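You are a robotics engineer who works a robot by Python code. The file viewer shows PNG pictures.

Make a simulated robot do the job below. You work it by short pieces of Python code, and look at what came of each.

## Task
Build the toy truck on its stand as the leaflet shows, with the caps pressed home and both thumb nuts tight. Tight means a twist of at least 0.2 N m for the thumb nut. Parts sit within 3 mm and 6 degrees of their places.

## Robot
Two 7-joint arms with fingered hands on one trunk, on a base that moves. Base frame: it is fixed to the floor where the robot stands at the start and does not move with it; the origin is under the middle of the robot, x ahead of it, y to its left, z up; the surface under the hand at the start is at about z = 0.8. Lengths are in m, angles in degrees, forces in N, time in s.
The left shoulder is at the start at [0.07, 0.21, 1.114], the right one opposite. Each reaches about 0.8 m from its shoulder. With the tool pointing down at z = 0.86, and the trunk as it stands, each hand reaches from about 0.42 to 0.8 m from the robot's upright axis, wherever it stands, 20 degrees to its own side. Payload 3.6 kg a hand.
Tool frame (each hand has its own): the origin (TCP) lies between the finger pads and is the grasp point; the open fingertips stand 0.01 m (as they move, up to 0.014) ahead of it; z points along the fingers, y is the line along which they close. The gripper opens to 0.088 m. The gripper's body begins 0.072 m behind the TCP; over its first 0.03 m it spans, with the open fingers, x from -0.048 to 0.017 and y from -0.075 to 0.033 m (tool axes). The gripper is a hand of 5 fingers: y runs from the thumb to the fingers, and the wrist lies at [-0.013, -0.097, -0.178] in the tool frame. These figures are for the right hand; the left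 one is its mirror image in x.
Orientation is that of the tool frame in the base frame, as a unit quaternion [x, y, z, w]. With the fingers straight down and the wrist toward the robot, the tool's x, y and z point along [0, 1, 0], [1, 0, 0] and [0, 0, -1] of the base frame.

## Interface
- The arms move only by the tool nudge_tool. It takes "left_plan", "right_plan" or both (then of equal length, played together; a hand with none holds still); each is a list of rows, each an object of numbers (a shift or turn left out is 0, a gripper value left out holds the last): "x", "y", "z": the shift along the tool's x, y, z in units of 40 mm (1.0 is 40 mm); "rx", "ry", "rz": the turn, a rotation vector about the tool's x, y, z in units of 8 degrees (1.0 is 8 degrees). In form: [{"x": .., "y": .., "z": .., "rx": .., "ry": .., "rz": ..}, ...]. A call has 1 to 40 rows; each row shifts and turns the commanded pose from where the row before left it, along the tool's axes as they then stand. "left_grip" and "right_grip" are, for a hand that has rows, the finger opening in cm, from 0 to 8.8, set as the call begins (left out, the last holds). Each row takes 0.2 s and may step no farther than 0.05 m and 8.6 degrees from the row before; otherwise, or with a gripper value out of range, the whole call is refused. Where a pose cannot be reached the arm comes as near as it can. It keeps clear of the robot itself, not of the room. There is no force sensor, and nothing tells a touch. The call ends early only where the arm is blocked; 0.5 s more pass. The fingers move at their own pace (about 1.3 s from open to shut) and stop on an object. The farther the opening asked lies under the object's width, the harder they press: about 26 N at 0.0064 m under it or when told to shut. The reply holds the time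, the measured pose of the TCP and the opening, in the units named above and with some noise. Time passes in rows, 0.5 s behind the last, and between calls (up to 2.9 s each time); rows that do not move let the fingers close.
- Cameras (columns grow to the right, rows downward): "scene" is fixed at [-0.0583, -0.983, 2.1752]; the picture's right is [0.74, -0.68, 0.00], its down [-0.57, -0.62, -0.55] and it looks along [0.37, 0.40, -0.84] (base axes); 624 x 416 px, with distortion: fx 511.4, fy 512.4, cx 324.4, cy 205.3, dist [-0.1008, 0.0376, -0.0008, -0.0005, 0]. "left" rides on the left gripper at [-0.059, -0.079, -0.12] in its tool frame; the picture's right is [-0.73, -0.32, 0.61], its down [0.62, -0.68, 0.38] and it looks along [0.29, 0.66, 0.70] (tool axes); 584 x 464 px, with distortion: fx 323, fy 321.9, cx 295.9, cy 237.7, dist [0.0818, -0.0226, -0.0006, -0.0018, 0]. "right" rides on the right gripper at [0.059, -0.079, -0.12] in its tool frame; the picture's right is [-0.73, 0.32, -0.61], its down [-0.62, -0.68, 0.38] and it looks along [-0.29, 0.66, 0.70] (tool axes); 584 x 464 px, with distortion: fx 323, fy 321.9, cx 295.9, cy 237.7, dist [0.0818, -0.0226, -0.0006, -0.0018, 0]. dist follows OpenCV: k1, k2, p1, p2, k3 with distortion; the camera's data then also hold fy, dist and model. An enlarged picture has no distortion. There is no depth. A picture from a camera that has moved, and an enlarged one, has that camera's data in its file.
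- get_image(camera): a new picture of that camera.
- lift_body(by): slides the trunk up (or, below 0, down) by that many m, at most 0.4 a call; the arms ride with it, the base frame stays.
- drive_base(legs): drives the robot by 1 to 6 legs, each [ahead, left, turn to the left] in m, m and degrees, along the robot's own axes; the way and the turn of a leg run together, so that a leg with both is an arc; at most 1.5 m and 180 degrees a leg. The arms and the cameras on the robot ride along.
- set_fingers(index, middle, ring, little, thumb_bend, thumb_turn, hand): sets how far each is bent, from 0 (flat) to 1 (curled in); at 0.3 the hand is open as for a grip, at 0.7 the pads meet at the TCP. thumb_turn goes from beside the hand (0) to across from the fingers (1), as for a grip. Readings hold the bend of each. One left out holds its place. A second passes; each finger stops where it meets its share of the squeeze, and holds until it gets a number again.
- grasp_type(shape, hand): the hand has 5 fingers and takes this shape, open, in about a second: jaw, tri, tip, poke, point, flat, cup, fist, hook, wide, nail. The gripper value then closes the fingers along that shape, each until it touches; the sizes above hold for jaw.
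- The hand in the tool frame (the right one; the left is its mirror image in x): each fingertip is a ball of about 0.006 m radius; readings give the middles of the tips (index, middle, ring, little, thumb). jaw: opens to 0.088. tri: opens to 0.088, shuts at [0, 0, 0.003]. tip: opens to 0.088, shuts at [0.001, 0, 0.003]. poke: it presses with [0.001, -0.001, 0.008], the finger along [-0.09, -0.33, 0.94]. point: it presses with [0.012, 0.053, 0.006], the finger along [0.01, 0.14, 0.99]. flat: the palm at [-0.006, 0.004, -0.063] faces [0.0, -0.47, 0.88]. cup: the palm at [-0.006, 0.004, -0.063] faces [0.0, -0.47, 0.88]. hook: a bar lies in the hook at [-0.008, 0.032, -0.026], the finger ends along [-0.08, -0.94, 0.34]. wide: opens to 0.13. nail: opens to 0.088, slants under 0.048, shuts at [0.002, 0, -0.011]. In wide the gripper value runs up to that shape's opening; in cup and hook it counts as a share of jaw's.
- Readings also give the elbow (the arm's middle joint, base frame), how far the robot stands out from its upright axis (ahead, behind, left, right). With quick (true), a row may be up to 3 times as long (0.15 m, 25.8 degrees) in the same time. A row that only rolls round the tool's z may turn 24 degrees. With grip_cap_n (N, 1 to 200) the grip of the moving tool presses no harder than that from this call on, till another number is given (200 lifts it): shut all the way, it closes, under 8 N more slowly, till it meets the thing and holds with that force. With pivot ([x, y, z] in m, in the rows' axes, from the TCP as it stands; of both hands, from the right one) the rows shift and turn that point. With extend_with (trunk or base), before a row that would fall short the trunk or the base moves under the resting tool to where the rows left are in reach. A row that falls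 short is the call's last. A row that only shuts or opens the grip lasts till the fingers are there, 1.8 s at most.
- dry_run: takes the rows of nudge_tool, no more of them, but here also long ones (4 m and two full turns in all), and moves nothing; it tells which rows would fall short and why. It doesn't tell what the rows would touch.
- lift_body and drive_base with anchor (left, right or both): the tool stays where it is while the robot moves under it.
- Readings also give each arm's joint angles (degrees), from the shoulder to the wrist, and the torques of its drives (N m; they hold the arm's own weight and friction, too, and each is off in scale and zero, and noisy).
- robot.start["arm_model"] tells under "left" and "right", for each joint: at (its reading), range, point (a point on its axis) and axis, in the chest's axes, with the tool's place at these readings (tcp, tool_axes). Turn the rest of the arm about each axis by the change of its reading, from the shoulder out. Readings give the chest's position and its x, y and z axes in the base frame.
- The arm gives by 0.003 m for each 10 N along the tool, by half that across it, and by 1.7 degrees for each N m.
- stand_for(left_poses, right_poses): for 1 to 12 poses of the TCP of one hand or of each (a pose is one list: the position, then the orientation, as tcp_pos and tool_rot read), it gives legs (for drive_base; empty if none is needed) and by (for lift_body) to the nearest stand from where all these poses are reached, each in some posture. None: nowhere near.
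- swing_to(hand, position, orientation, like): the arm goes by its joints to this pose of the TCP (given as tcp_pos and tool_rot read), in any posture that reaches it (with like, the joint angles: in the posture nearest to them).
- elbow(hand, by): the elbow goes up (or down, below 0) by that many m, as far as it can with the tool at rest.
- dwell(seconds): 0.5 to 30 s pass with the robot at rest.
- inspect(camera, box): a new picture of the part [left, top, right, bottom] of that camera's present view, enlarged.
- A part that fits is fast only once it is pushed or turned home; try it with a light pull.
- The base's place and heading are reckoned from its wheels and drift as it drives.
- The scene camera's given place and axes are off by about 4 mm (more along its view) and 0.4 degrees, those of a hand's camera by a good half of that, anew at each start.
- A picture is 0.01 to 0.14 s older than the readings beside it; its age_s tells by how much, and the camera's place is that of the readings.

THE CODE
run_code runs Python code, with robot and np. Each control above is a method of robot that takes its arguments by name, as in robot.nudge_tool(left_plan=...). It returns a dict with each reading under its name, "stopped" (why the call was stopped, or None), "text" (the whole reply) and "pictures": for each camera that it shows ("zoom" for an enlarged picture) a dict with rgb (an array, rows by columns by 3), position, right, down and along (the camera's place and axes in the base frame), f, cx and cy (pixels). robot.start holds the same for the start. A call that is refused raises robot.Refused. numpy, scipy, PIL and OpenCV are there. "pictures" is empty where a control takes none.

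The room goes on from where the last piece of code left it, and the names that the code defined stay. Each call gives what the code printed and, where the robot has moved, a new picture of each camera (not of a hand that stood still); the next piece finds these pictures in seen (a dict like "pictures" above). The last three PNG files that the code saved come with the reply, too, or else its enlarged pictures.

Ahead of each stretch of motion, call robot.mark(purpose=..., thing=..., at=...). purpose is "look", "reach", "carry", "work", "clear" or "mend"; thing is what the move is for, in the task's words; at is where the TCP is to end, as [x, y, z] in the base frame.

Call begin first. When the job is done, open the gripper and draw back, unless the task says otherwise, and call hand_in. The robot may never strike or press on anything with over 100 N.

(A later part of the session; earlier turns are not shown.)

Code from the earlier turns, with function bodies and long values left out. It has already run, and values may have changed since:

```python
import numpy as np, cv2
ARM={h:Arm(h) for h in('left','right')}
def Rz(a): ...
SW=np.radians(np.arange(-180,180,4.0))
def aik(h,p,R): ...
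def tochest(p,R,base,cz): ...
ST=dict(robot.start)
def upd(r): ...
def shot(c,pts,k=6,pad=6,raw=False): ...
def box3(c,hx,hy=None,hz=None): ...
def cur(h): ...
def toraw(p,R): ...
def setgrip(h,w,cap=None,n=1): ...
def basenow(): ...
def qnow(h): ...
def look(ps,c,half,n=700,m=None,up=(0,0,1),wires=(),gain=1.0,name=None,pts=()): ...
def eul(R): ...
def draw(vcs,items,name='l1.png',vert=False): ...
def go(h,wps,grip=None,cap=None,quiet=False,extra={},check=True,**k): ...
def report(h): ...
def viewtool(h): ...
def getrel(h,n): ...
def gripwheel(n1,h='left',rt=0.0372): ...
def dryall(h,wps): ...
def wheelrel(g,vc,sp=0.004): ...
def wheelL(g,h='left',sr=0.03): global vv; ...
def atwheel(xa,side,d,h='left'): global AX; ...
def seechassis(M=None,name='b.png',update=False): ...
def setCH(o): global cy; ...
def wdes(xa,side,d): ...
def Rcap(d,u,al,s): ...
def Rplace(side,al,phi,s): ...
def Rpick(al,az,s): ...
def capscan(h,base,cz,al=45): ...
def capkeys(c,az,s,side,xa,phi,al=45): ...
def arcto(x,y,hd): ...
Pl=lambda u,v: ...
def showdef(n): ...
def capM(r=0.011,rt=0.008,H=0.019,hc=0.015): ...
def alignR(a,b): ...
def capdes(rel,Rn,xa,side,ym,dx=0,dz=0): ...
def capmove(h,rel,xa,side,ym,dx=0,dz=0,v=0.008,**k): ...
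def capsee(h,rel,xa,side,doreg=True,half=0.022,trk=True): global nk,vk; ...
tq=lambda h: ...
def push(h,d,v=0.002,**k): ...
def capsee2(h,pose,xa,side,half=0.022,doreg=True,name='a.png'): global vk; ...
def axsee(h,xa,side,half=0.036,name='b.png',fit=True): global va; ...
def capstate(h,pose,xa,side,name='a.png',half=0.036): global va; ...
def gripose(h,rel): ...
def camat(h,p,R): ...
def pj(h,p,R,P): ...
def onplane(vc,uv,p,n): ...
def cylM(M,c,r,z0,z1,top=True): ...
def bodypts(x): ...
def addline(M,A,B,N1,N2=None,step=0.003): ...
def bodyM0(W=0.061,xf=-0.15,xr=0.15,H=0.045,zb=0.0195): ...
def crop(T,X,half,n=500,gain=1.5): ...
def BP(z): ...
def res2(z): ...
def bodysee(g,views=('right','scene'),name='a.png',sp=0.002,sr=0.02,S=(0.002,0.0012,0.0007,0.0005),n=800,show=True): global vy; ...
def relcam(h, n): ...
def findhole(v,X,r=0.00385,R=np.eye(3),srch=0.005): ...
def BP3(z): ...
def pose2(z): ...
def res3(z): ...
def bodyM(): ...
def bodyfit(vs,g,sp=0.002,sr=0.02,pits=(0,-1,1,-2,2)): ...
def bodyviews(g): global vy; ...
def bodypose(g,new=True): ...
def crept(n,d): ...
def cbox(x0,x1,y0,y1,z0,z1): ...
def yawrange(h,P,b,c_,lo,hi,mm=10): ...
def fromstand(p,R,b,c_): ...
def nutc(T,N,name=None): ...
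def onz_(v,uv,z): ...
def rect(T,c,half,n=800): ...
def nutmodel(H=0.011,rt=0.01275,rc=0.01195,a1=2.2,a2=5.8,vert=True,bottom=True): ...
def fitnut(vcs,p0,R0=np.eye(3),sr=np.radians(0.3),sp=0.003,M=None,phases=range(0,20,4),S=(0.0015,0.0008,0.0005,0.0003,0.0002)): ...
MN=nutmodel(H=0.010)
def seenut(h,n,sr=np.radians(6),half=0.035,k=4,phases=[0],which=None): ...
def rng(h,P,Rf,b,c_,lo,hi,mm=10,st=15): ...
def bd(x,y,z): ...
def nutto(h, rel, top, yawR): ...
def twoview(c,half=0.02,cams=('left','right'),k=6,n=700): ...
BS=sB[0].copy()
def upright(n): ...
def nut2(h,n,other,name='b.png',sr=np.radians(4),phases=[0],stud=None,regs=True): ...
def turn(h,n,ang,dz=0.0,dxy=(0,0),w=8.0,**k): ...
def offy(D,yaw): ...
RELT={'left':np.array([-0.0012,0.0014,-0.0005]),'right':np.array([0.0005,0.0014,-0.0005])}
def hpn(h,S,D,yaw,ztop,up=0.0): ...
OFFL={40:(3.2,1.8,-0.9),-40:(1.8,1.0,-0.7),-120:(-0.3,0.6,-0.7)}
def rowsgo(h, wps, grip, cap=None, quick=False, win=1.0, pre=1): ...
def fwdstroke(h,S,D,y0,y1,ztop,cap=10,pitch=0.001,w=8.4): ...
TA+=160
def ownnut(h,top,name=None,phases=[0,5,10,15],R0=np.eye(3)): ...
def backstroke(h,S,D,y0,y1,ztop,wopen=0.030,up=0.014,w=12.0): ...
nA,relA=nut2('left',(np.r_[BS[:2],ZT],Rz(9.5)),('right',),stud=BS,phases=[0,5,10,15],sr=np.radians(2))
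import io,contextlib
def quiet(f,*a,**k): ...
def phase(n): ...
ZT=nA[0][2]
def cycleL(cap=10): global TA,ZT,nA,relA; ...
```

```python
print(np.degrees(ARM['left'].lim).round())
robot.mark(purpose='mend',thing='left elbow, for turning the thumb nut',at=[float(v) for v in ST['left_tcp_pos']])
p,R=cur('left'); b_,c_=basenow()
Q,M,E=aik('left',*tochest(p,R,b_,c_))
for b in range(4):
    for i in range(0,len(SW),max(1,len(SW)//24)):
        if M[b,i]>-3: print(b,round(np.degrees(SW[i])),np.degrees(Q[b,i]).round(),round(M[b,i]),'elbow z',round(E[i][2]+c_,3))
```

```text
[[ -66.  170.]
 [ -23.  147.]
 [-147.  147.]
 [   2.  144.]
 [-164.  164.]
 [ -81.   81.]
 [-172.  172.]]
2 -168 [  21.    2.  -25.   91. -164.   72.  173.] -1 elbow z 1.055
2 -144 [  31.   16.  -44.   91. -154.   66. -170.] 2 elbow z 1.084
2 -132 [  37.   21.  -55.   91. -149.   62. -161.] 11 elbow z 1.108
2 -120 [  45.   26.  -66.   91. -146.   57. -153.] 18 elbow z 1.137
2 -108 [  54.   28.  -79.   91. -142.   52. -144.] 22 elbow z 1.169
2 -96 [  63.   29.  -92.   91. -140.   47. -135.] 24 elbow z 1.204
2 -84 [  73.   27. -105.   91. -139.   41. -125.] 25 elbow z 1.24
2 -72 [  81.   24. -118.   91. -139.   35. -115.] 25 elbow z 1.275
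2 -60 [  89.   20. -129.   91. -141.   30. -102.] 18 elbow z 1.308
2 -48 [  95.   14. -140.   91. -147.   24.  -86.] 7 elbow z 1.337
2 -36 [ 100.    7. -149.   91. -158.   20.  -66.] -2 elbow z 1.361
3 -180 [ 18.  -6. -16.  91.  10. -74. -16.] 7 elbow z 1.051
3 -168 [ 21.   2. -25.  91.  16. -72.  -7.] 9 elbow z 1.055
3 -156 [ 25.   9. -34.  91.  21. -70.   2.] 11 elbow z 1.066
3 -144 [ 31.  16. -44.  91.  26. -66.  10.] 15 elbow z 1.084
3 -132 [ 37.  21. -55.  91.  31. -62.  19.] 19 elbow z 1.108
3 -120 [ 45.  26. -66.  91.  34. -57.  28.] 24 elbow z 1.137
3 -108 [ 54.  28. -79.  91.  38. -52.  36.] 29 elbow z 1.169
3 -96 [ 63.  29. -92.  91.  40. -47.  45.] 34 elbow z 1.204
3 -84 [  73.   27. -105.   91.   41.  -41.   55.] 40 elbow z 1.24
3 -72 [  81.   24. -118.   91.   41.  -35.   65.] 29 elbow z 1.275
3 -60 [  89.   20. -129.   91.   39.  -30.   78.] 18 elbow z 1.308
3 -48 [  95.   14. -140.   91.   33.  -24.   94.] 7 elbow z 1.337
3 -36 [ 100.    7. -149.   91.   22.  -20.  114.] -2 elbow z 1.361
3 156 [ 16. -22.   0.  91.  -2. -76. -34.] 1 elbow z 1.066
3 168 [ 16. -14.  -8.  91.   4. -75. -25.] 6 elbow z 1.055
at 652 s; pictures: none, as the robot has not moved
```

```python
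for y in range(40,-131,-10):
    p,R=hpn('left',BS,OFFL,y,ZT,0.01); o=aik('left',*tochest(p,R,b_,c_))
    if o is None: print(y,None); continue
    Q,M,E=o; i=np.abs(Q[2:,:,5]).min(0); k=np.argmin(np.where(M[2:].max(0)>-50,i,9))
    print(y,'min|q6|',round(np.degrees(i[k])),'at swivel',round(np.degrees(SW[k])),'elbow z',round(E[k][2]+c_,3),np.degrees(Q[3,k]).round())
y0=eul(cur('left')[1])[2]-90; print(y0)
wp=[(*hpn('left',BS,OFFL,y0-3,ZT),0.008)]+[(*hpn('left',BS,OFFL,y,ZT),0.008,8.4) for y in np.linspace(y0-3,-115,5)[1:]]
dryall('left',wp)
dryall('left',wp+[(*hpn('left',BS,OFFL,y,ZT,0.014),0.008,8.4) for y in np.linspace(-115,40,9)[1:]])
```

```text
40 min|q6| 20 at swivel 40 elbow z 1.335 [ 99. -55. 152.  78. 176. -20.  95.]
30 min|q6| 10 at swivel 40 elbow z 1.341 [101. -55. 153.  82. 173. -10.  90.]
20 min|q6| 1 at swivel 40 elbow z 1.345 [102. -54. 154.  86. 167.  -1.  87.]
10 min|q6| 8 at swivel 36 elbow z 1.356 [ 104.  -50.  159.   89.    3.   -8. -122.]
0 min|q6| 15 at swivel 28 elbow z 1.37 [ 107.  -43.  167.   91.    3.  -15. -138.]
-10 min|q6| 20 at swivel 16 elbow z 1.385 [ 108.  -33.  176.   92.    2.  -20. -157.]
-20 min|q6| 22 at swivel 0 elbow z 1.391 [ 108.  -20. -174.   91.    1.  -22.  179.]
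-30 min|q6| 20 at swivel -16 elbow z 1.383 [ 105.   -6. -164.   90.    1.  -20.  156.]
-40 min|q6| 14 at swivel -28 elbow z 1.368 [ 102.    3. -155.   88.    1.  -14.  136.]
-50 min|q6| 7 at swivel -36 elbow z 1.352 [  98.    9. -149.   86.    5.   -7.  116.]
-60 min|q6| 2 at swivel -40 elbow z 1.34 [  96.   12. -146.   82.  163.   -2.  -55.]
-70 min|q6| 11 at swivel -40 elbow z 1.335 [  95.   12. -145.   77. -176.  -11.  -84.]
-80 min|q6| 21 at swivel -40 elbow z 1.327 [  94.   11. -145.   72. -177.  -21.  -91.]
-90 min|q6| 31 at swivel -40 elbow z 1.318 [  92.    9. -144.   66. -179.  -31.  -97.]
-100 min|q6| 41 at swivel -40 elbow z 1.307 [  90.    7. -144.   59.  179.  -41. -103.]
-110 min|q6| 51 at swivel -36 elbow z 1.299 [  88.    3. -147.   51. -178.  -51. -111.]
-120 min|q6| 61 at swivel -36 elbow z 1.282 [  85.    0. -147.   42.  179.  -61. -117.]
-130 min|q6| 73 at swivel -32 elbow z 1.26 [  81.   -5. -151.   29. -180.  -73. -124.]
-33.99
14 rows: every row is in reach | left fingertips at the last pose, as now bent (base frame): [[0.579, -0.281, 0.923], [0.593, -0.287, 0.924], [0.616, -0.268, 0.974], [0.626, -0.272, 0.979], [0.604, -0.245, 0.924]]
33 rows: left hand would fall short: row 24, 25, 26, 27, 28, 29, 30, 31, 32 (row 24: joint 5, 7 at its end (1 is at the shoulder); short by 0.001 m and 8.0 degrees; another posture of the arm reaches the last pose; with extend_with the robot looks for a place from which the rows are in reach) | left fingertips at the last pose, as now bent (base frame): [[0.615, -0.255, 0.937], [0.606, -0.244, 0.938], [0.577
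at 652 s; pictures: scene
```

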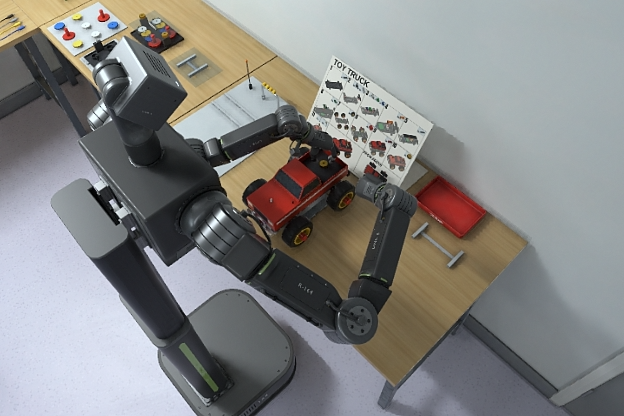

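```python
nA,relA=nut2('left',(np.r_[BS[:2]+[-0.0005,0.0004],ZT],Rz(0)),('right',),stud=BS,phases=[0,5,10,15],sr=np.radians(1.5))
print((cur('left')[0]-viewtool('left'))*1e3,tq('left'))
```

```text
_tmp 103 leaflet points
reg left [-0.28 -0.22  1.   -0.03  0.02  0.05] cost 3.8
_tmp 126 leaflet points
reg right [-1.17  0.54 -2.03 -0.08  0.02  0.08] cost 13.4
track dp [ 0.6 -0.5 -0.3] +- [0.1 0.1 0.1] drot [ 0.5 -0.1 -4.4] +- [0.5 0.5 0.5] score [0.75 0.85]
nut bottom - stud tip mm [ 0.16  0.04 -8.28] tilt [-0.1 -0.5] rib phase -4.4
rel [-3.   2.2 14.3] [-0.008  0.002 -1.   ] w 0.0282
[-0.6553 -0.5737 -0.0739] [13.61 -2.72  0.73  4.51  0.02 -0.39 -0.07]
at 652 s; pictures: b.png
```

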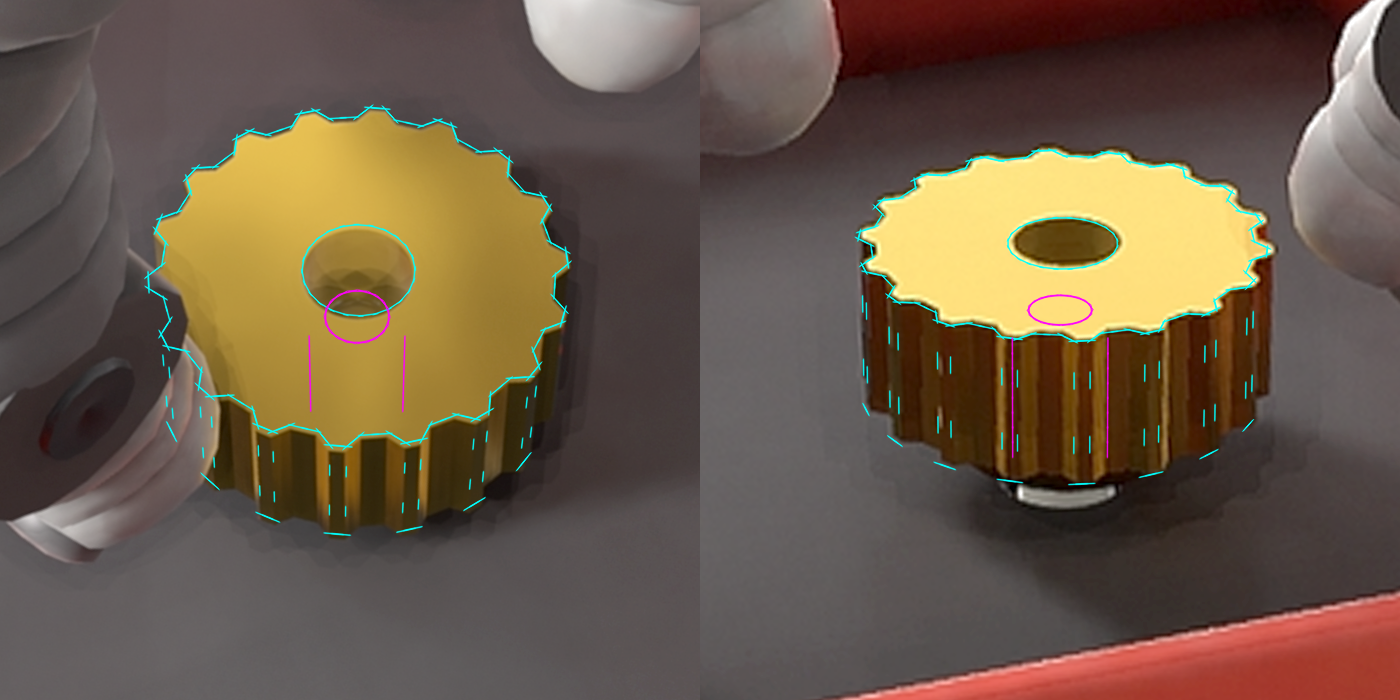

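```python
robot.mark(purpose='work',thing='thumb nut on the bed stud',at=[float(v) for v in toraw(*hpn('left',BS,OFFL,-115,ZT))[0]])
ZT=nA[0][2]; OFF2={-35:(-0.6,-0.6,0.0),-120:(-1.8,-0.6,0.0)}
go('left',[(*hpn('left',BS,OFF2,-36,ZT),0.005)],win=1.0)
ys=np.linspace(-36,-115,5); rowsgo('left',[(*hpn('left',BS,OFF2,y,ZT),0.008,8.4) for y in ys[1:]],0.0,10); TA+=79; ZT-=0.0002
setgrip('left',0.030)
nA,relA=nut2('left',(np.r_[BS[:2],ZT],Rz(0)),(),stud=BS,phases=[0,5,10,15],sr=np.radians(0.5))
print((cur('left')[0]-viewtool('left'))*1e3,tq('left'),ST['left_elbow'])
def backwp(h,S,D,y0,y1,ztop,up=0.014,w=8.4):
    ys=np.linspace(y0,y1,9); us=[0,up*0.8,up,up,up,up,up,up*0.8,0]
    return [(*hpn(h,S,D,y,ztop,u),0.008,w) for y,u in zip(ys[1:],us[1:])]
dryall('left',backwp('left',BS,OFF2,-115,40,ZT))
```

```text
left t 653.1 at [ 0.5886 -0.2627  0.9275] err mm [ 0.9  1.1 -0.1] deg [-0.05  0.1   0.06] grip 0.0282 q [22.2, 3.8, -27.8, 87.3, -161.2, 68.4, 172.2] cz 1.3311
left t 656.7 at [ 0.5881 -0.2627  0.9271] err mm [-0.6  2.1 -0.5] deg [-0.23  0.52  0.17] grip 0.017 q [57.2, 7.6, -63.1, 42.8, -89.2, 78.4, 88.3] cz 1.3296
left t 658.4 at [ 0.5893 -0.2654  0.9265] err mm [ 0.6 -0.6 -1.1] deg [-0.17  0.27  0.17] grip 0.0287 q [57.3, 7.5, -63.1, 42.8, -89.3, 78.4, 88.3] cz 1.3314
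  tips [[-0.0084, 0.0208, 0.004], [0.0074, 0.0209, 0.003], [0.0218, -0.0063, -0.0471], [0.0309, -0.0067, -0.0527], [0.0004, -0.0222, 0.0024]] bend [0.56, 0.57, 0.96, 0.97, 0.57, 1.0]
_tmp 38 leaflet points
reg left [-1.35  0.9  -0.13 -0.06 -0.04  0.04] cost 6.8
track dp [-0.4  1.   1.2] +- [0.1 0.6 0.8] drot [ 0.  -0.1 -6.5] +- [0.7 0.7 0.6] score [0.76]
nut bottom - stud tip mm [-0.43  1.05 -7.32] tilt [-0.1 -0. ] rib phase 3.5
rel [-2.8  0.9 -0.9] [-0.001  0.    -1.   ] w 0.0287
[-2.51   -0.5222  0.2858] [19.67 -0.76  2.61  2.32  0.46  0.1  -0.07] [0.3889, -0.0571, 1.1734]
22 rows: every row is in reach | left fingertips at the last pose, as now bent (base frame): [[0.612, -0.26, 0.923], [0.603, -0.248, 0.924], [0.573, -0.254, 0.974], [0.567, -0.246, 0.98], [0.574, -0.281, 0.924]]
at 658 s; pictures: scene, left, b.png
```

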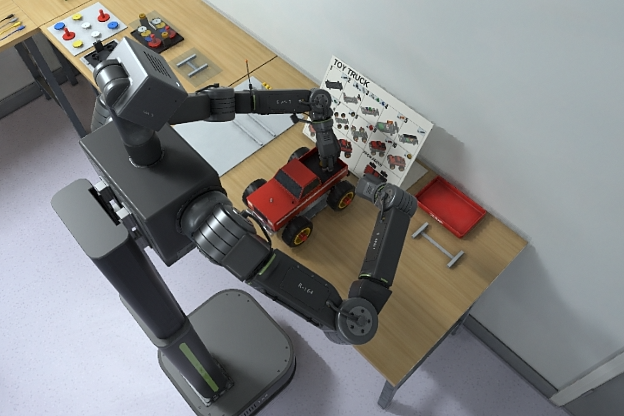

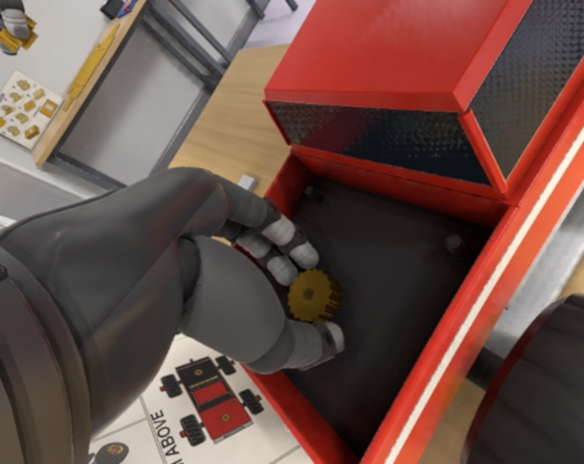

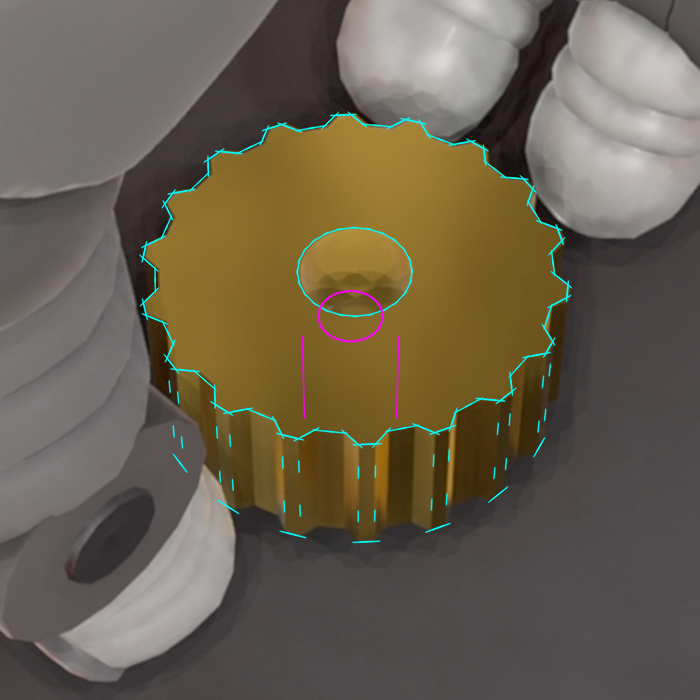

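```python
upd(robot.elbow(hand='left',by=0.11)); report('left'); print(ST['left_elbow'])
OFF2={40:(0.8,0.8,0.2),-40:(-0.6,-0.4,0.0),-120:(-2.5,-0.6,0.0)}
wp=backwp('left',BS,OFF2,-115,40,ZT)
if dryall('left',wp):
    go('left',wp,win=1.0,check=False)
    nA,relA=nut2('left',(np.r_[BS[:2],ZT],nA[1]),('right',),stud=BS,phases=[0,7,14],sr=np.radians(1.5))
    print((cur('left')[0]-viewtool('left'))*1e3,tq('left'),ST['left_elbow'])
```

```text
left t 660.3 at [ 0.5887 -0.2643  0.9269] err mm [ 0.   0.5 -0.7] deg [-0.28  0.3   0.17] grip 0.0287 q [82.0, 2.8, -137.8, 42.3, -10.3, 58.0, 69.7] cz 1.3309
[0.4268, -0.0771, 1.2682]
22 rows: every row is in reach | left fingertips at the last pose, as now bent (base frame): [[0.614, -0.258, 0.923], [0.604, -0.246, 0.924], [0.574, -0.252, 0.973], [0.568, -0.246, 0.979], [0.575, -0.279, 0.924]]
left t 665.1 at [ 0.5879 -0.264   0.928 ] err mm [0.2 0.2 0.4] deg [-0.05 -0.1  -0.25] grip 0.0287 q [80.6, 2.6, -120.5, 76.4, 53.9, -78.7, 129.7] cz 1.3276
_tmp 116 leaflet points
reg left [ 2.55  1.03 -1.59  0.    0.03  0.11] cost 20.1
_tmp 127 leaflet points
reg right [-1.37  0.54 -2.29 -0.08  0.03  0.09] cost 16.9
track dp [ 0.1 -0.2  0.2] +- [0.1 0.2 0.2] drot [ 0.4 -0.  -0.7] +- [0.4 0.7 0.5] score [0.84 0.61]
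nut bottom - stud tip mm [ 0.13 -0.09 -8.25] tilt [-0.1 -0.4] rib phase 2.8
rel [-0.3  1.8  0.4] [-0.005 -0.006 -1.   ] w 0.0287
[ 0.4465  1.9273 -0.1211] [19.64 -0.91  3.4  -0.88 -0.27 -0.37 -0.13] [0.4235, -0.0797, 1.2647]
at 665 s; pictures: scene, left, b.png
```

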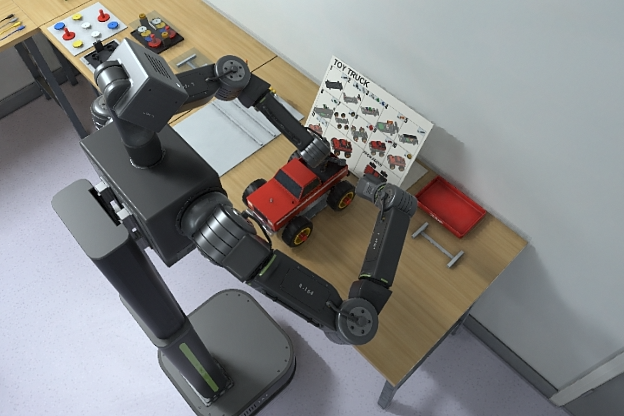

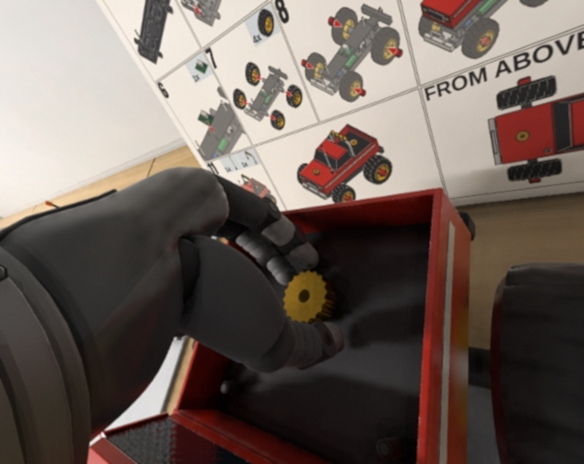

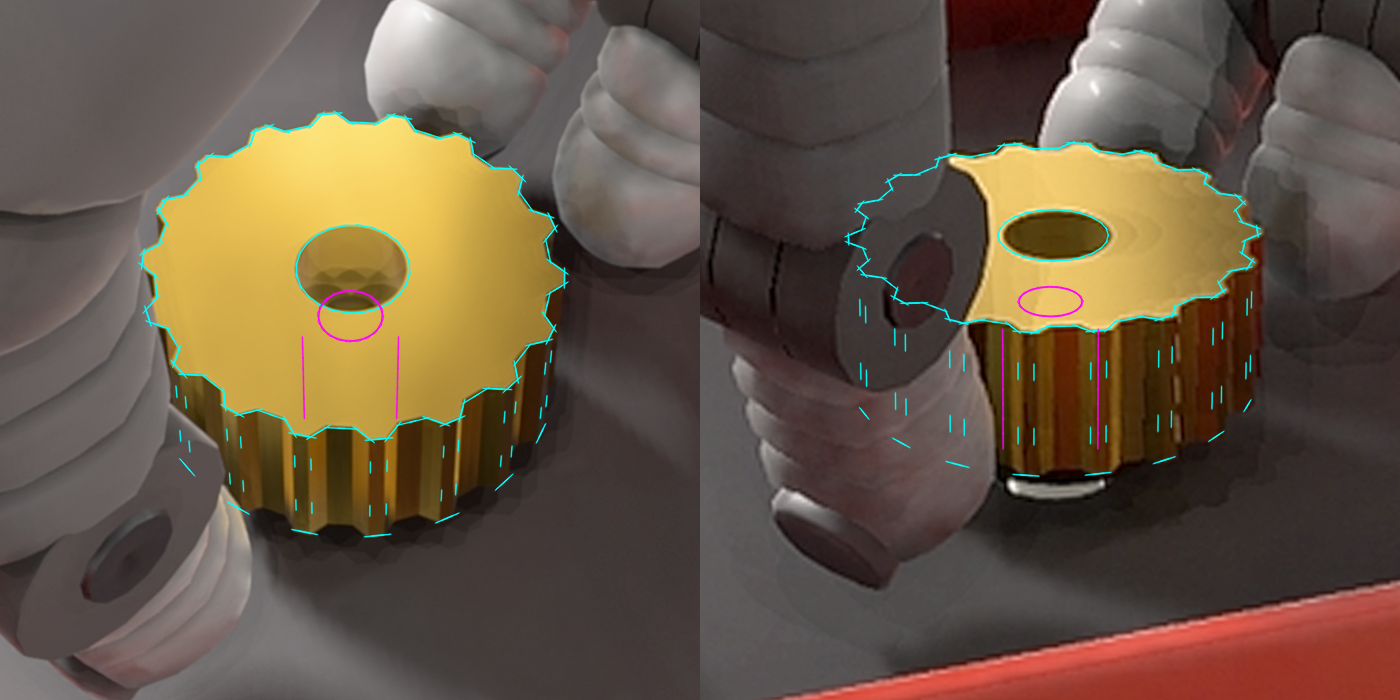

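```python
OFF2={40:(0.6,1.4,0.0),-40:(-0.6,-0.2,0.0),-120:(-2.5,-0.6,0.0)}
ZT=nA[0][2]
def heldnut(h,rel0,phases=[0,5,10,15]):
    top=viewtool(h)+cur(h)[1]@rel0
    T=shot(h,box3(top,0.03),k=4); v=look(T,top-[0,0,0.004],0.022,700,gain=1.5)
    n=fitnut([v],top,np.eye(3),sr=np.radians(0.5),phases=phases,S=(0.003,0.0015,0.0008,0.0005,0.0003,0.0002)); rel=getrel(h,n)
    draw([v],[(MN,*n)],'c.png'); return n,rel,v
def cycleL(cap=10,y0=40,y1=-120):
    global ZT,TA,nA,relA
    ph0=phase(nA); z0=nA[0][2]
    wp=[(*hpn('left',BS,OFF2,y,ZT-0.001*(y0-y)/360),0.008,8.4) for y in np.linspace(y0,y1,9)[1:]]
    assert quiet(dryall,'left',wp)
    quiet(rowsgo,'left',wp,0.0,cap); ZT-=0.00043; TA+=y0-y1
    n,rel,v=quiet(heldnut,'left',np.array([-0.0025,0.0013,-0.0005])); w=ST['left_grip_width']; t=tq('left')
    print('stroke end: rel',(rel[0]*1e3).round(1),'creep',round((phase(n)-ph0+(y0-y1)+5)%20-5,1),'w',w,'q',ST['left_joint angles'],'tq',t)
    wp=backwp('left',BS,OFF2,y1,y0,ZT)
    if not quiet(dryall,'left',wp): print('return not in reach'); return None
    quiet(rowsgo,'left',wp,0.030)
    nA,relA=quiet(nut2,'left',(np.r_[BS[:2],ZT],n[1]),('right',),stud=BS,phases=[0,7,14],sr=np.radians(1.5))
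    print('  t',ST['t'],'nut',((nA[0]-BS-[0,0,0.013])*1e3).round(2),'dz',round((nA[0][2]-z0)*1e3,2),'phase change in return',round((phase(nA)-phase(n)+10)%20-10,1),'rel',(relA[0]*1e3).round(1),'off',((cur('left')[0]-viewtool('left'))*1e3).round(1),'q',ST['left_joint angles'])
    ZT=0.5*(ZT+nA[0][2]); return (nA[0][2]-z0)*1e3
for i in range(3):
    dz=cycleL()
    if dz is None or np.linalg.norm(nA[0][:2]-BS[:2])>0.002 or np.linalg.norm(relA[0]-RELT['left'])>0.004: print('check'); break
```

```text
stroke end: rel [-1.1  2.  -0.2] creep 5.5 w 0.017 q [76.4, 3.9, -122.3, 37.1, -29.0, 65.2, 71.4] tq [21.7  -1.67  3.28 -2.21  0.55 -0.32 -0.22]
  t 677.0 nut [ 0.32  0.07 -8.8 ] dz -0.54 phase change in return -0.6 rel [0.1 0.3 1.1] off [-1.4  1.7 -0.7] q [79.0, 2.9, -119.4, 75.2, 52.8, -78.8, 128.8]
stroke end: rel [-1.3  1.7  0.5] creep 12.3 w 0.0176 q [75.9, 4.2, -120.7, 36.9, -30.5, 65.6, 71.7] tq [22.24  0.13  2.82 -2.83  0.11 -0.44 -0.23]
  t 688.6 nut [ 0.26  0.15 -9.18] dz -0.39 phase change in return -0.1 rel [-0.6  1.5  2.1] off [-0.   1.8 -1.8] q [79.9, 2.5, -120.8, 75.6, 53.8, -77.8, 129.6]
stroke end: rel [-1.1  3.  -0.2] creep 7.5 w 0.0192 q [76.7, 3.8, -122.9, 36.9, -28.0, 65.5, 71.0] tq [21.33 -1.69  3.21 -1.78  0.62 -0.62 -0.21]
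  t 700.3 nut [ 0.1  -0.07 -9.54] dz -0.35 phase change in return -0.4 rel [-1.4  1.1  1.6] off [ 0.4  1.2 -1.4] q [80.3, 3.0, -120.2, 76.5, 53.6, -78.7, 129.4]
at 700 s; pictures: scene, c.png, b.png
```

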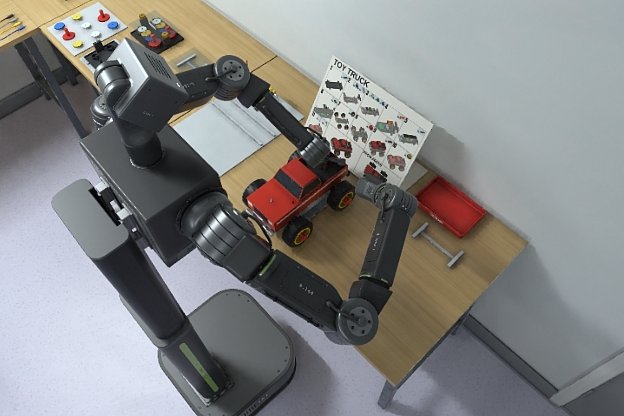

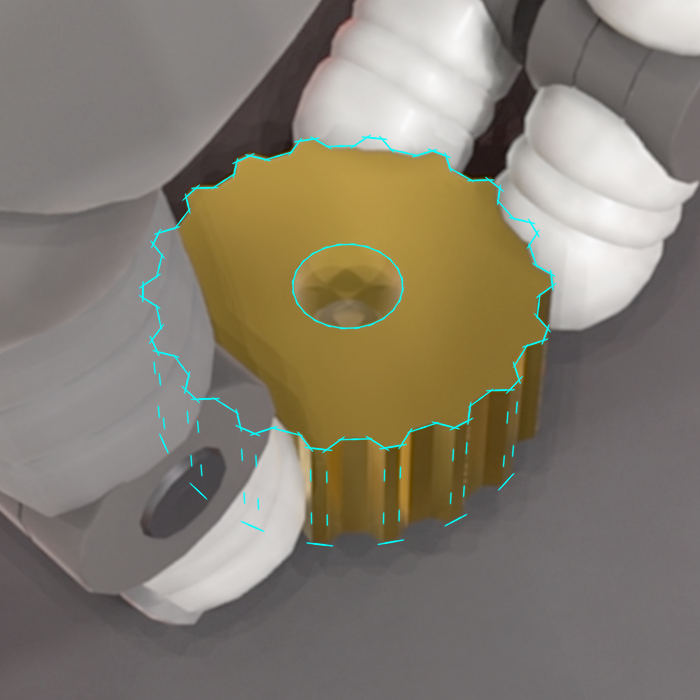

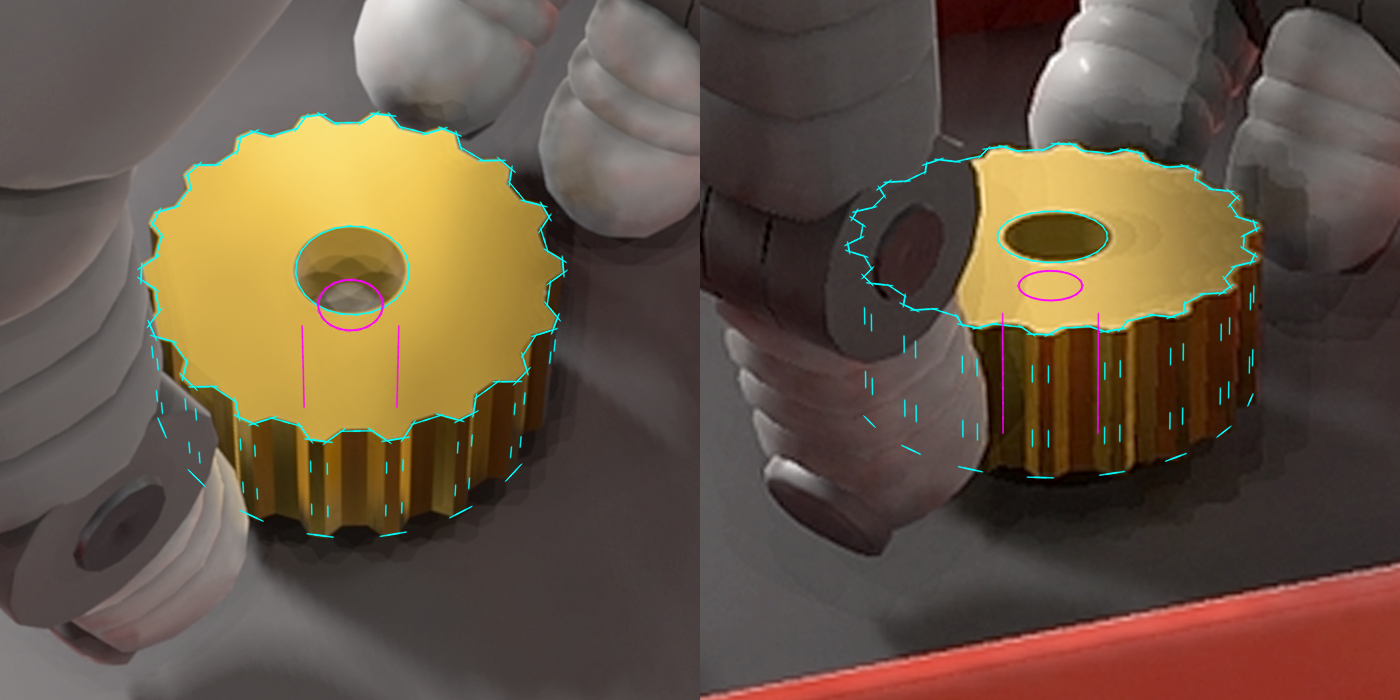

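```python
OFF2={40:(0.2,1.5,-1.1),-40:(-0.6,-0.2,-0.8),-120:(-2.5,-0.8,-0.5)}
for i in range(4):
    dz=cycleL()
    if dz is None or dz>-0.15 or np.linalg.norm(nA[0][:2]-BS[:2])>0.002 or np.linalg.norm(relA[0]-RELT['left'])>0.004: print('check'); break
```

```text
stroke end: rel [-2.6  1.1  0.4] creep 6.8 w 0.0145 q [76.8, 3.3, -124.1, 36.2, -26.6, 65.5, 70.8] tq [21.3  -0.13  2.19 -2.43 -0.02 -0.4  -0.29]
  t 711.6 nut [  0.2    0.6  -10.06] dz -0.52 phase change in return -0.6 rel [-0.3  1.4  1.1] off [-0.6  1.6 -1.8] q [79.4, 2.8, -119.8, 75.6, 53.0, -78.9, 129.5]
stroke end: rel [-2.5  3.   0. ] creep 3.1 w 0.016 q [76.3, 3.7, -121.9, 36.4, -29.2, 65.9, 71.1] tq [21.81 -1.26  3.22 -1.98  0.49 -0.27 -0.18]
  t 723.6 nut [  0.19  -0.23 -10.35] dz -0.29 phase change in return -0.9 rel [-2.1  0.8  1.9] off [ 0.1  0.6 -2.8] q [78.6, 3.5, -118.7, 75.9, 51.9, -79.2, 128.8]
stroke end: rel [-2.4  1.6  0.8] creep -3.6 w 0.0166 q [76.1, 3.3, -122.6, 35.7, -28.3, 65.6, 71.1] tq [22.44 -0.8   2.23 -2.44  0.27 -0.39 -0.29]
  t 735.3 nut [  0.11   0.06 -10.77] dz -0.42 phase change in return -0.4 rel [-1.1  1.3  1.5] off [-0.1  1.4 -2.4] q [79.7, 2.7, -120.2, 75.9, 53.2, -78.7, 129.6]
stroke end: rel [-3.6  1.2 -0.1] creep 9.9 w 0.0139 q [76.0, 3.9, -120.5, 36.1, -30.5, 66.0, 71.5] tq [15.51  0.43  1.12 -0.56 -0.3   2.19  0.02]
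  t 747.0 nut [ -0.63   0.43 -10.69] dz 0.09 phase change in return -0.8 rel [-0.6 -0.9  1. ] off [-1.3  0.1 -2.4] q [78.8, 3.2, -119.2, 75.4, 52.3, -78.6, 128.8]
check
at 747 s; pictures: scene, c.png, b.png
```

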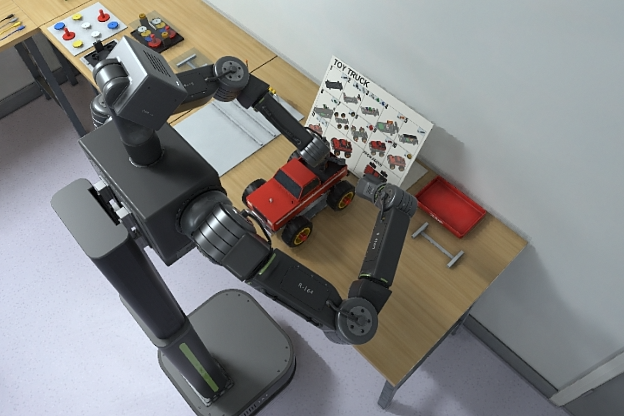

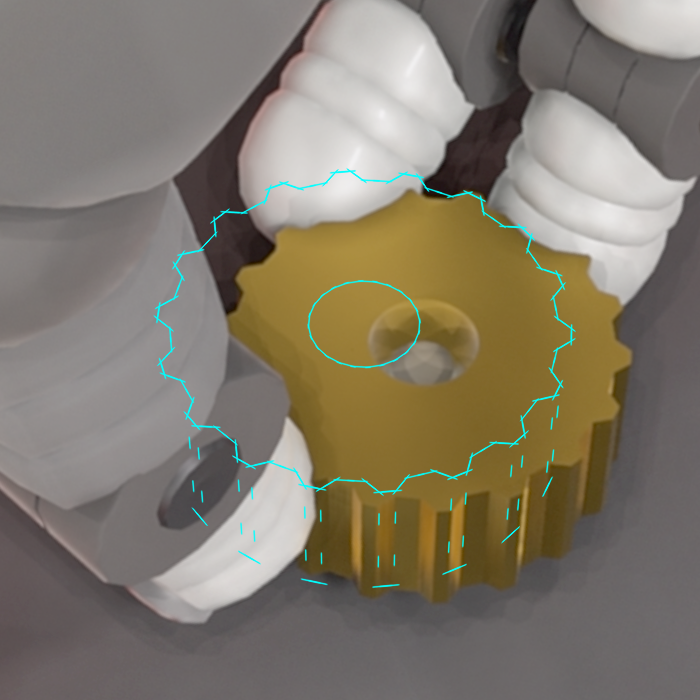

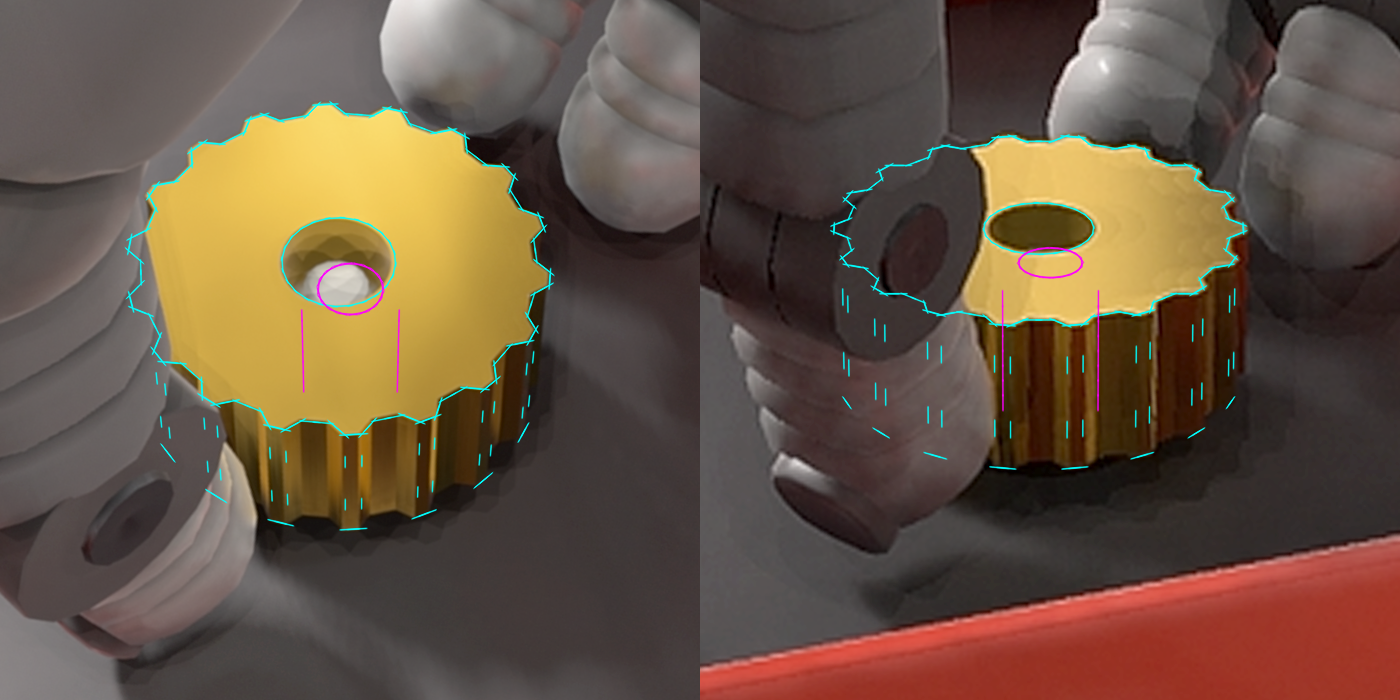

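```python
A7=ARM['left']; _p,_R,_Pj,_A=A7.fk(qnow('left'),True); print('j7 axis in tool',(_R.T@_A[6]).round(3),'offset',(_R.T@(_Pj[6]-_p)).round(3))
RELT['left']=np.array([-0.0012,0.0014,-0.001])
p,R=cur('left'); d=R@(relA[0]-RELT['left']); print(d*1e3)
go('left',[(p+d,R,0.003)],check=False,win=1.0)
def tqavg(h,n=4):
    T=[tq(h)]
    for i in range(n-1):
        r=robot.get_image(camera='scene')
        if h+'_joint torques' in r: T.append(np.array(r[h+'_joint torques']))
    return np.mean(T,0),len(T)
tO=tq('left'); print('open',tO)
setgrip('left',0.0,200); tG=tq('left'); print('pinched',tG)
nA,relA=nut2('left',nA,('right',),stud=BS,phases=[0],sr=np.radians(1.5)); print(phase(nA))
print(tqavg('left'))
```

```text
j7 axis in tool [-0.    -0.602 -0.799] offset [ 0.013 -0.064 -0.134]
[-2.1447 -0.9879 -2.0133]
left t 747.7 at [ 0.5863 -0.2629  0.9237] err mm [1.4 1.6 2.1] deg [-0.31  0.15 -0.25] grip 0.0296 q [78.5, 2.9, -119.3, 75.4, 52.1, -78.7, 129.1] cz 1.3324
open [18.32 -1.04  3.3  -0.22 -0.41 -0.33 -0.06]
left t 749.3 at [ 0.5864 -0.2633  0.9232] err mm [1.5 1.2 1.6] deg [-0.31  0.15 -0.35] grip 0.0167 q [78.5, 2.9, -119.3, 75.4, 52.0, -78.7, 129.1] cz 1.3324
  tips [[-0.0083, 0.0148, 0.003], [0.0078, 0.0152, 0.0032], [0.0218, -0.0059, -0.0511], [0.0295, -0.0069, -0.0557], [-0.0002, -0.015, 0.0022]] bend [0.63, 0.62, 0.99, 1.0, 0.62, 1.0]
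pinched [18.81 -0.28  3.44 -0.62 -0.33 -0.73 -0.14]
_tmp 110 leaflet points
reg left [ 1.57  0.3  -1.66  0.03 -0.02  0.07] cost 11.8
_tmp 128 leaflet points
reg right [-1.27  0.54 -2.18 -0.08  0.03  0.09] cost 15.2
track dp [ 0.1  0.3 -0.2] +- [0.1 0.3 0.2] drot [0.2 0.4 0.7] +- [0.5 0.9 0.7] score [0.59 0.5 ]
nut bottom - stud tip mm [ -0.63   0.85 -10.85] tilt [ 0.3 -0.4] rib phase 21.1
rel [-0.2  2.4 -1.2] [-0.009 -0.001 -1.   ] w 0.0167
1.1424963044454302
(array([18.81, -0.28,  3.44, -0.62, -0.33, -0.73, -0.14]), 1)
at 749 s; pictures: scene, left, b.png
```

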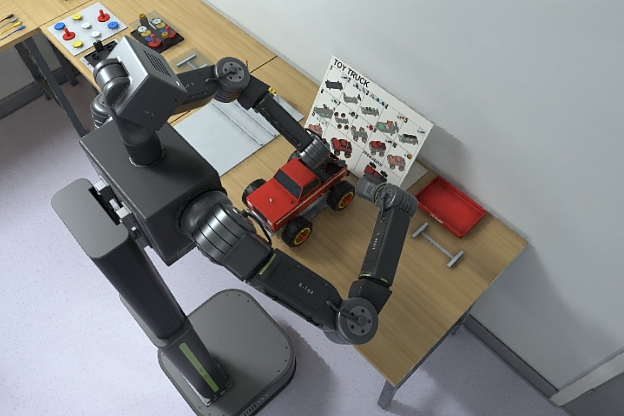

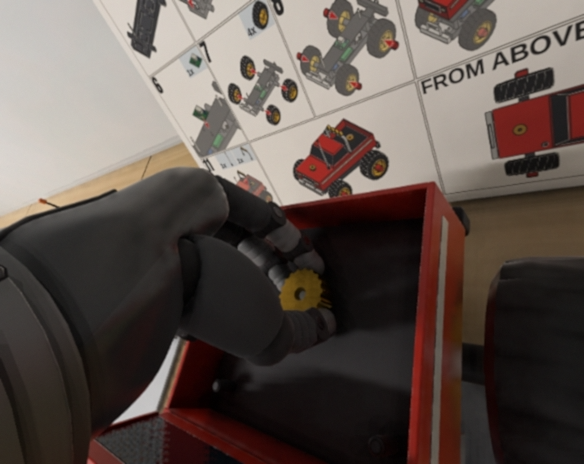

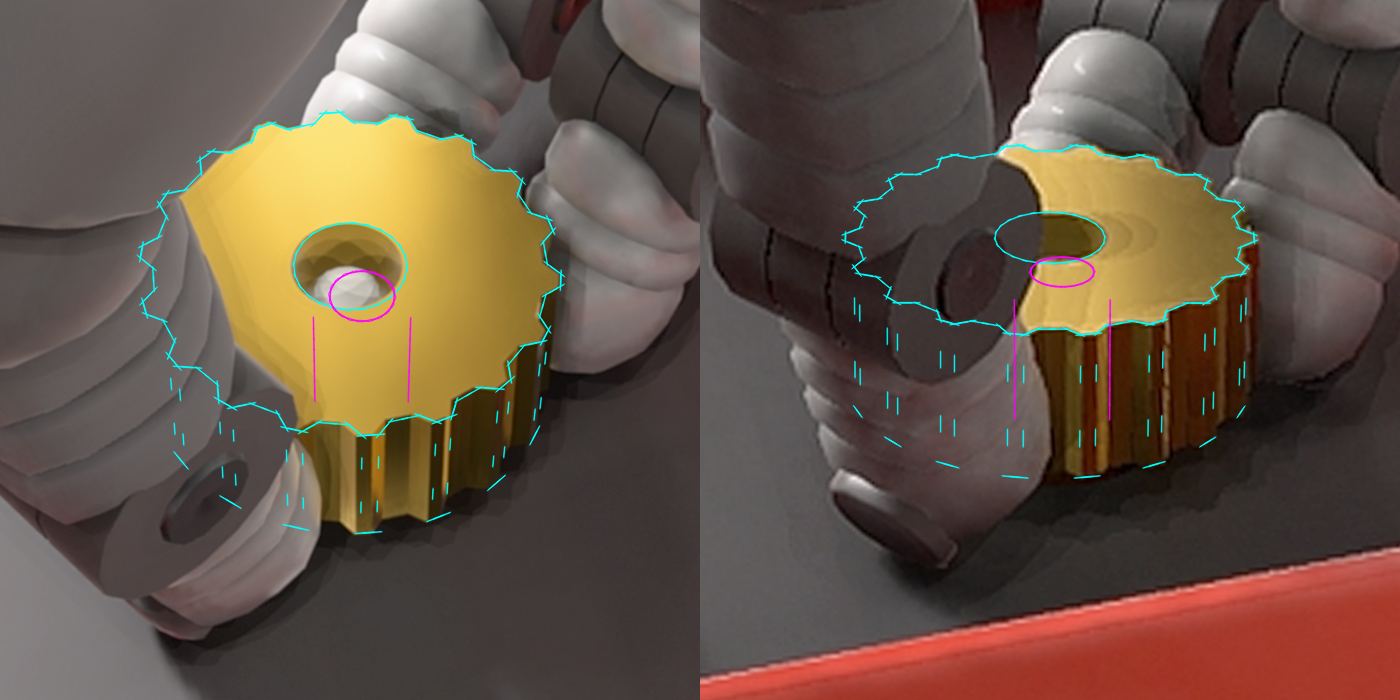

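```python
def wrench6(h,dtau):
    base,cz=basenow(); p,R,Pj,A=ARM[h].fk(qnow(h),True); J=np.c_[np.cross(A,p-Pj),A]
    w=np.array([1,1,1,1.5,6,6,10.]); pr=np.diag([0.02,0.02,0.02,5,5,0.5])
    x=np.linalg.lstsq(np.vstack([J*w[:,None],pr]),np.r_[np.array(dtau)*w,np.zeros(6)],rcond=None)[0]
    return np.round(Rz(base[2])@x[:3],1),np.round(Rz(base[2])@x[3:],2)
ph0=phase(nA)
turn('left',nA,12,w=4.0,check=False); t=tq('left'); print(t,wrench6('left',t-tG))
nA,relA=nut2('left',nA,('right',),stud=BS,phases=[0,-6,-12],sr=np.radians(1.5)); print('nut turned',round((ph0-phase(nA)+4)%20-4,1),ST['left_fingertips'])
```

```text
left t 750.7 at [ 0.5871 -0.2621  0.9232] err mm [2.4 1.9 1.6] deg [-0.12 -0.2   0.16] grip 0.0148 q [80.6, 5.6, -122.2, 80.9, 47.6, -72.6, 124.5] cz 1.3313
[18.3  -0.23  2.69  0.35 -0.01 -0.41 -0.22] (array([-1.4, -0.4, -1.3]), array([-0.06,  0.02, -0.1 ]))
_tmp 130 leaflet points
reg left [ 1.97  0.18 -1.3   0.03  0.    0.12] cost 13.8
_tmp 129 leaflet points
reg right [-1.25  0.5  -2.24 -0.08  0.03  0.09] cost 15.6
track dp [-0.  -0.1 -0. ] +- [0.2 0.3 0.2] drot [-0.2 -0.1 -0.1] +- [0.5 0.8 0.7] score [0.45 0.58]
nut bottom - stud tip mm [ -0.61   0.74 -10.88] tilt [ 0.2 -0.3] rib phase 21.0
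rel [-1.   2.1 -1.8] [-0.006  0.    -1.   ] w 0.0148
nut turned 0.1 [[-0.0062, 0.0142, 0.003], [0.006, 0.0137, 0.0035], [0.0212, -0.004, -0.0562], [0.0304, -0.0049, -0.06], [-0.0038, -0.0156, 0.0022]]
at 751 s; pictures: scene, left, b.png
```

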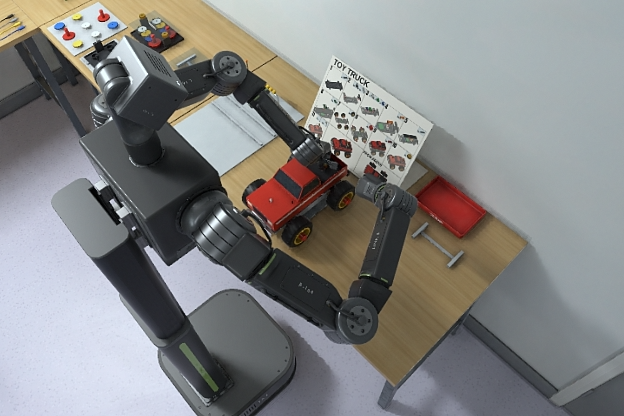

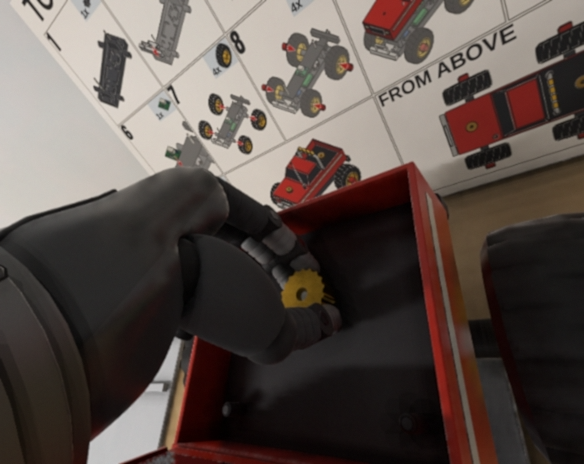

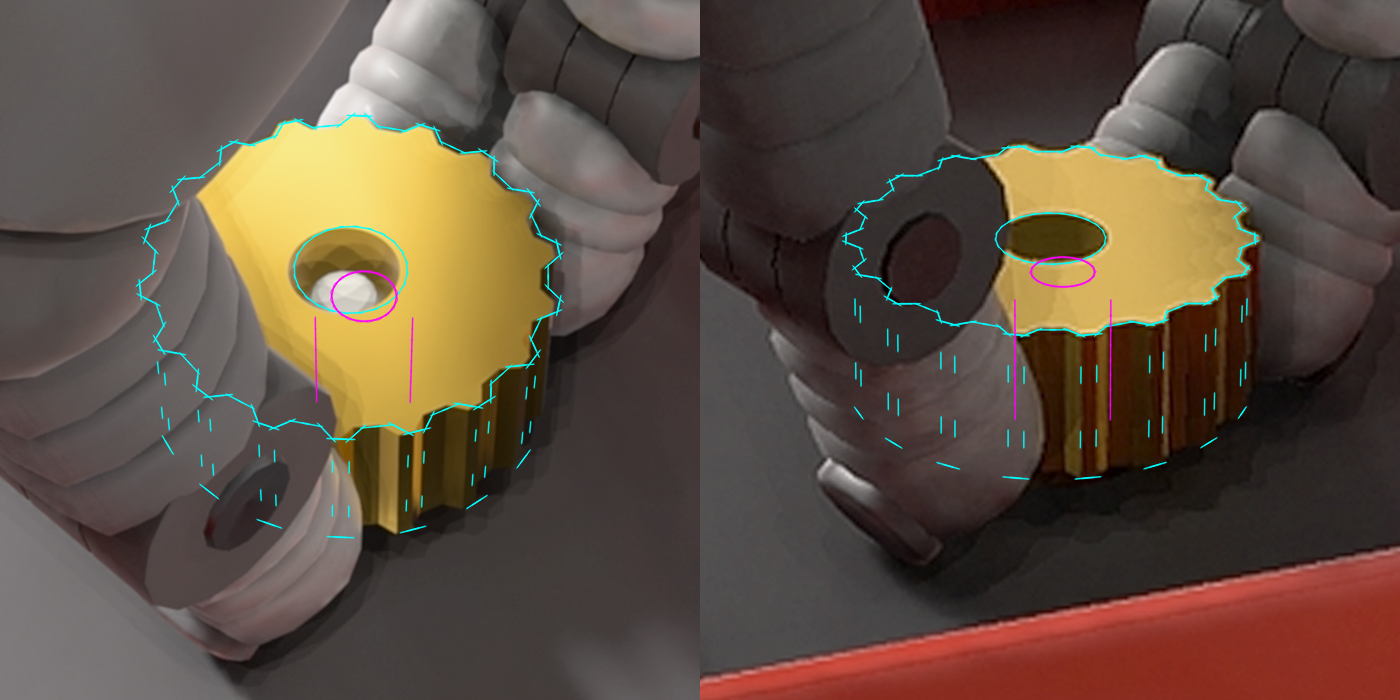

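```python
def twiststep(h,n,ang,other,t0,S,**k):
    ph0=phase(n); quiet(turn,h,n,ang,w=4.0,check=False,**k); t=tq(h)
    n2,rel=quiet(nut2,h,n,other,stud=S,phases=[0,-5,-10],sr=np.radians(1.0))
    T=np.array(ST[h+'_fingertips'])[[0,1,4]]
    print('yaw',round(eul(cur(h)[1])[2]-90,1),'nut turned',round((ph0-phase(n2)+4)%20-4,1),'at',((n2[0]-S-[0,0,0.013])*1e3).round(1),'rel',(rel[0]*1e3).round(1),'\n  tq',t,wrench6(h,t-t0),'\n  tips',(T*1e3).round(1).tolist(),ST[h+'_bend'])
    return n2,rel
for i in range(2):
    nA,relA=twiststep('left',nA,10,('right',),tG,BS)
```

```text
yaw 18.0 nut turned 1.4 at [ -0.5   1.  -11.1] rel [ 0.1  2.5 -1.6] 
  tq [18.71  0.83  2.66  0.18 -0.14 -0.54 -0.35] (array([-1.2,  1. , -0.6]), array([-0.1 ,  0.05, -0.26])) 
  tips [[-5.1, 14.6, 3.1], [8.1, 13.7, 2.9], [-3.8, -15.6, 2.2]] [0.61, 0.63, 1.0, 1.0, 0.62, 0.99]
yaw 8.0 nut turned 9.4 at [ -0.6   0.9 -10.8] rel [ 0.4  1.7 -1.6] 
  tq [17.88  2.03  2.77 -0.01 -0.29 -1.   -0.47] (array([-1.5,  3.1,  0.2]), array([-0.08, -0.03, -0.36])) 
  tips [[-5.1, 14.6, 3.1], [8.1, 13.7, 2.9], [-3.0, -15.1, 2.5]] [0.61, 0.63, 1.0, 1.0, 0.62, 1.0]
at 753 s; pictures: scene, left, b.png
```

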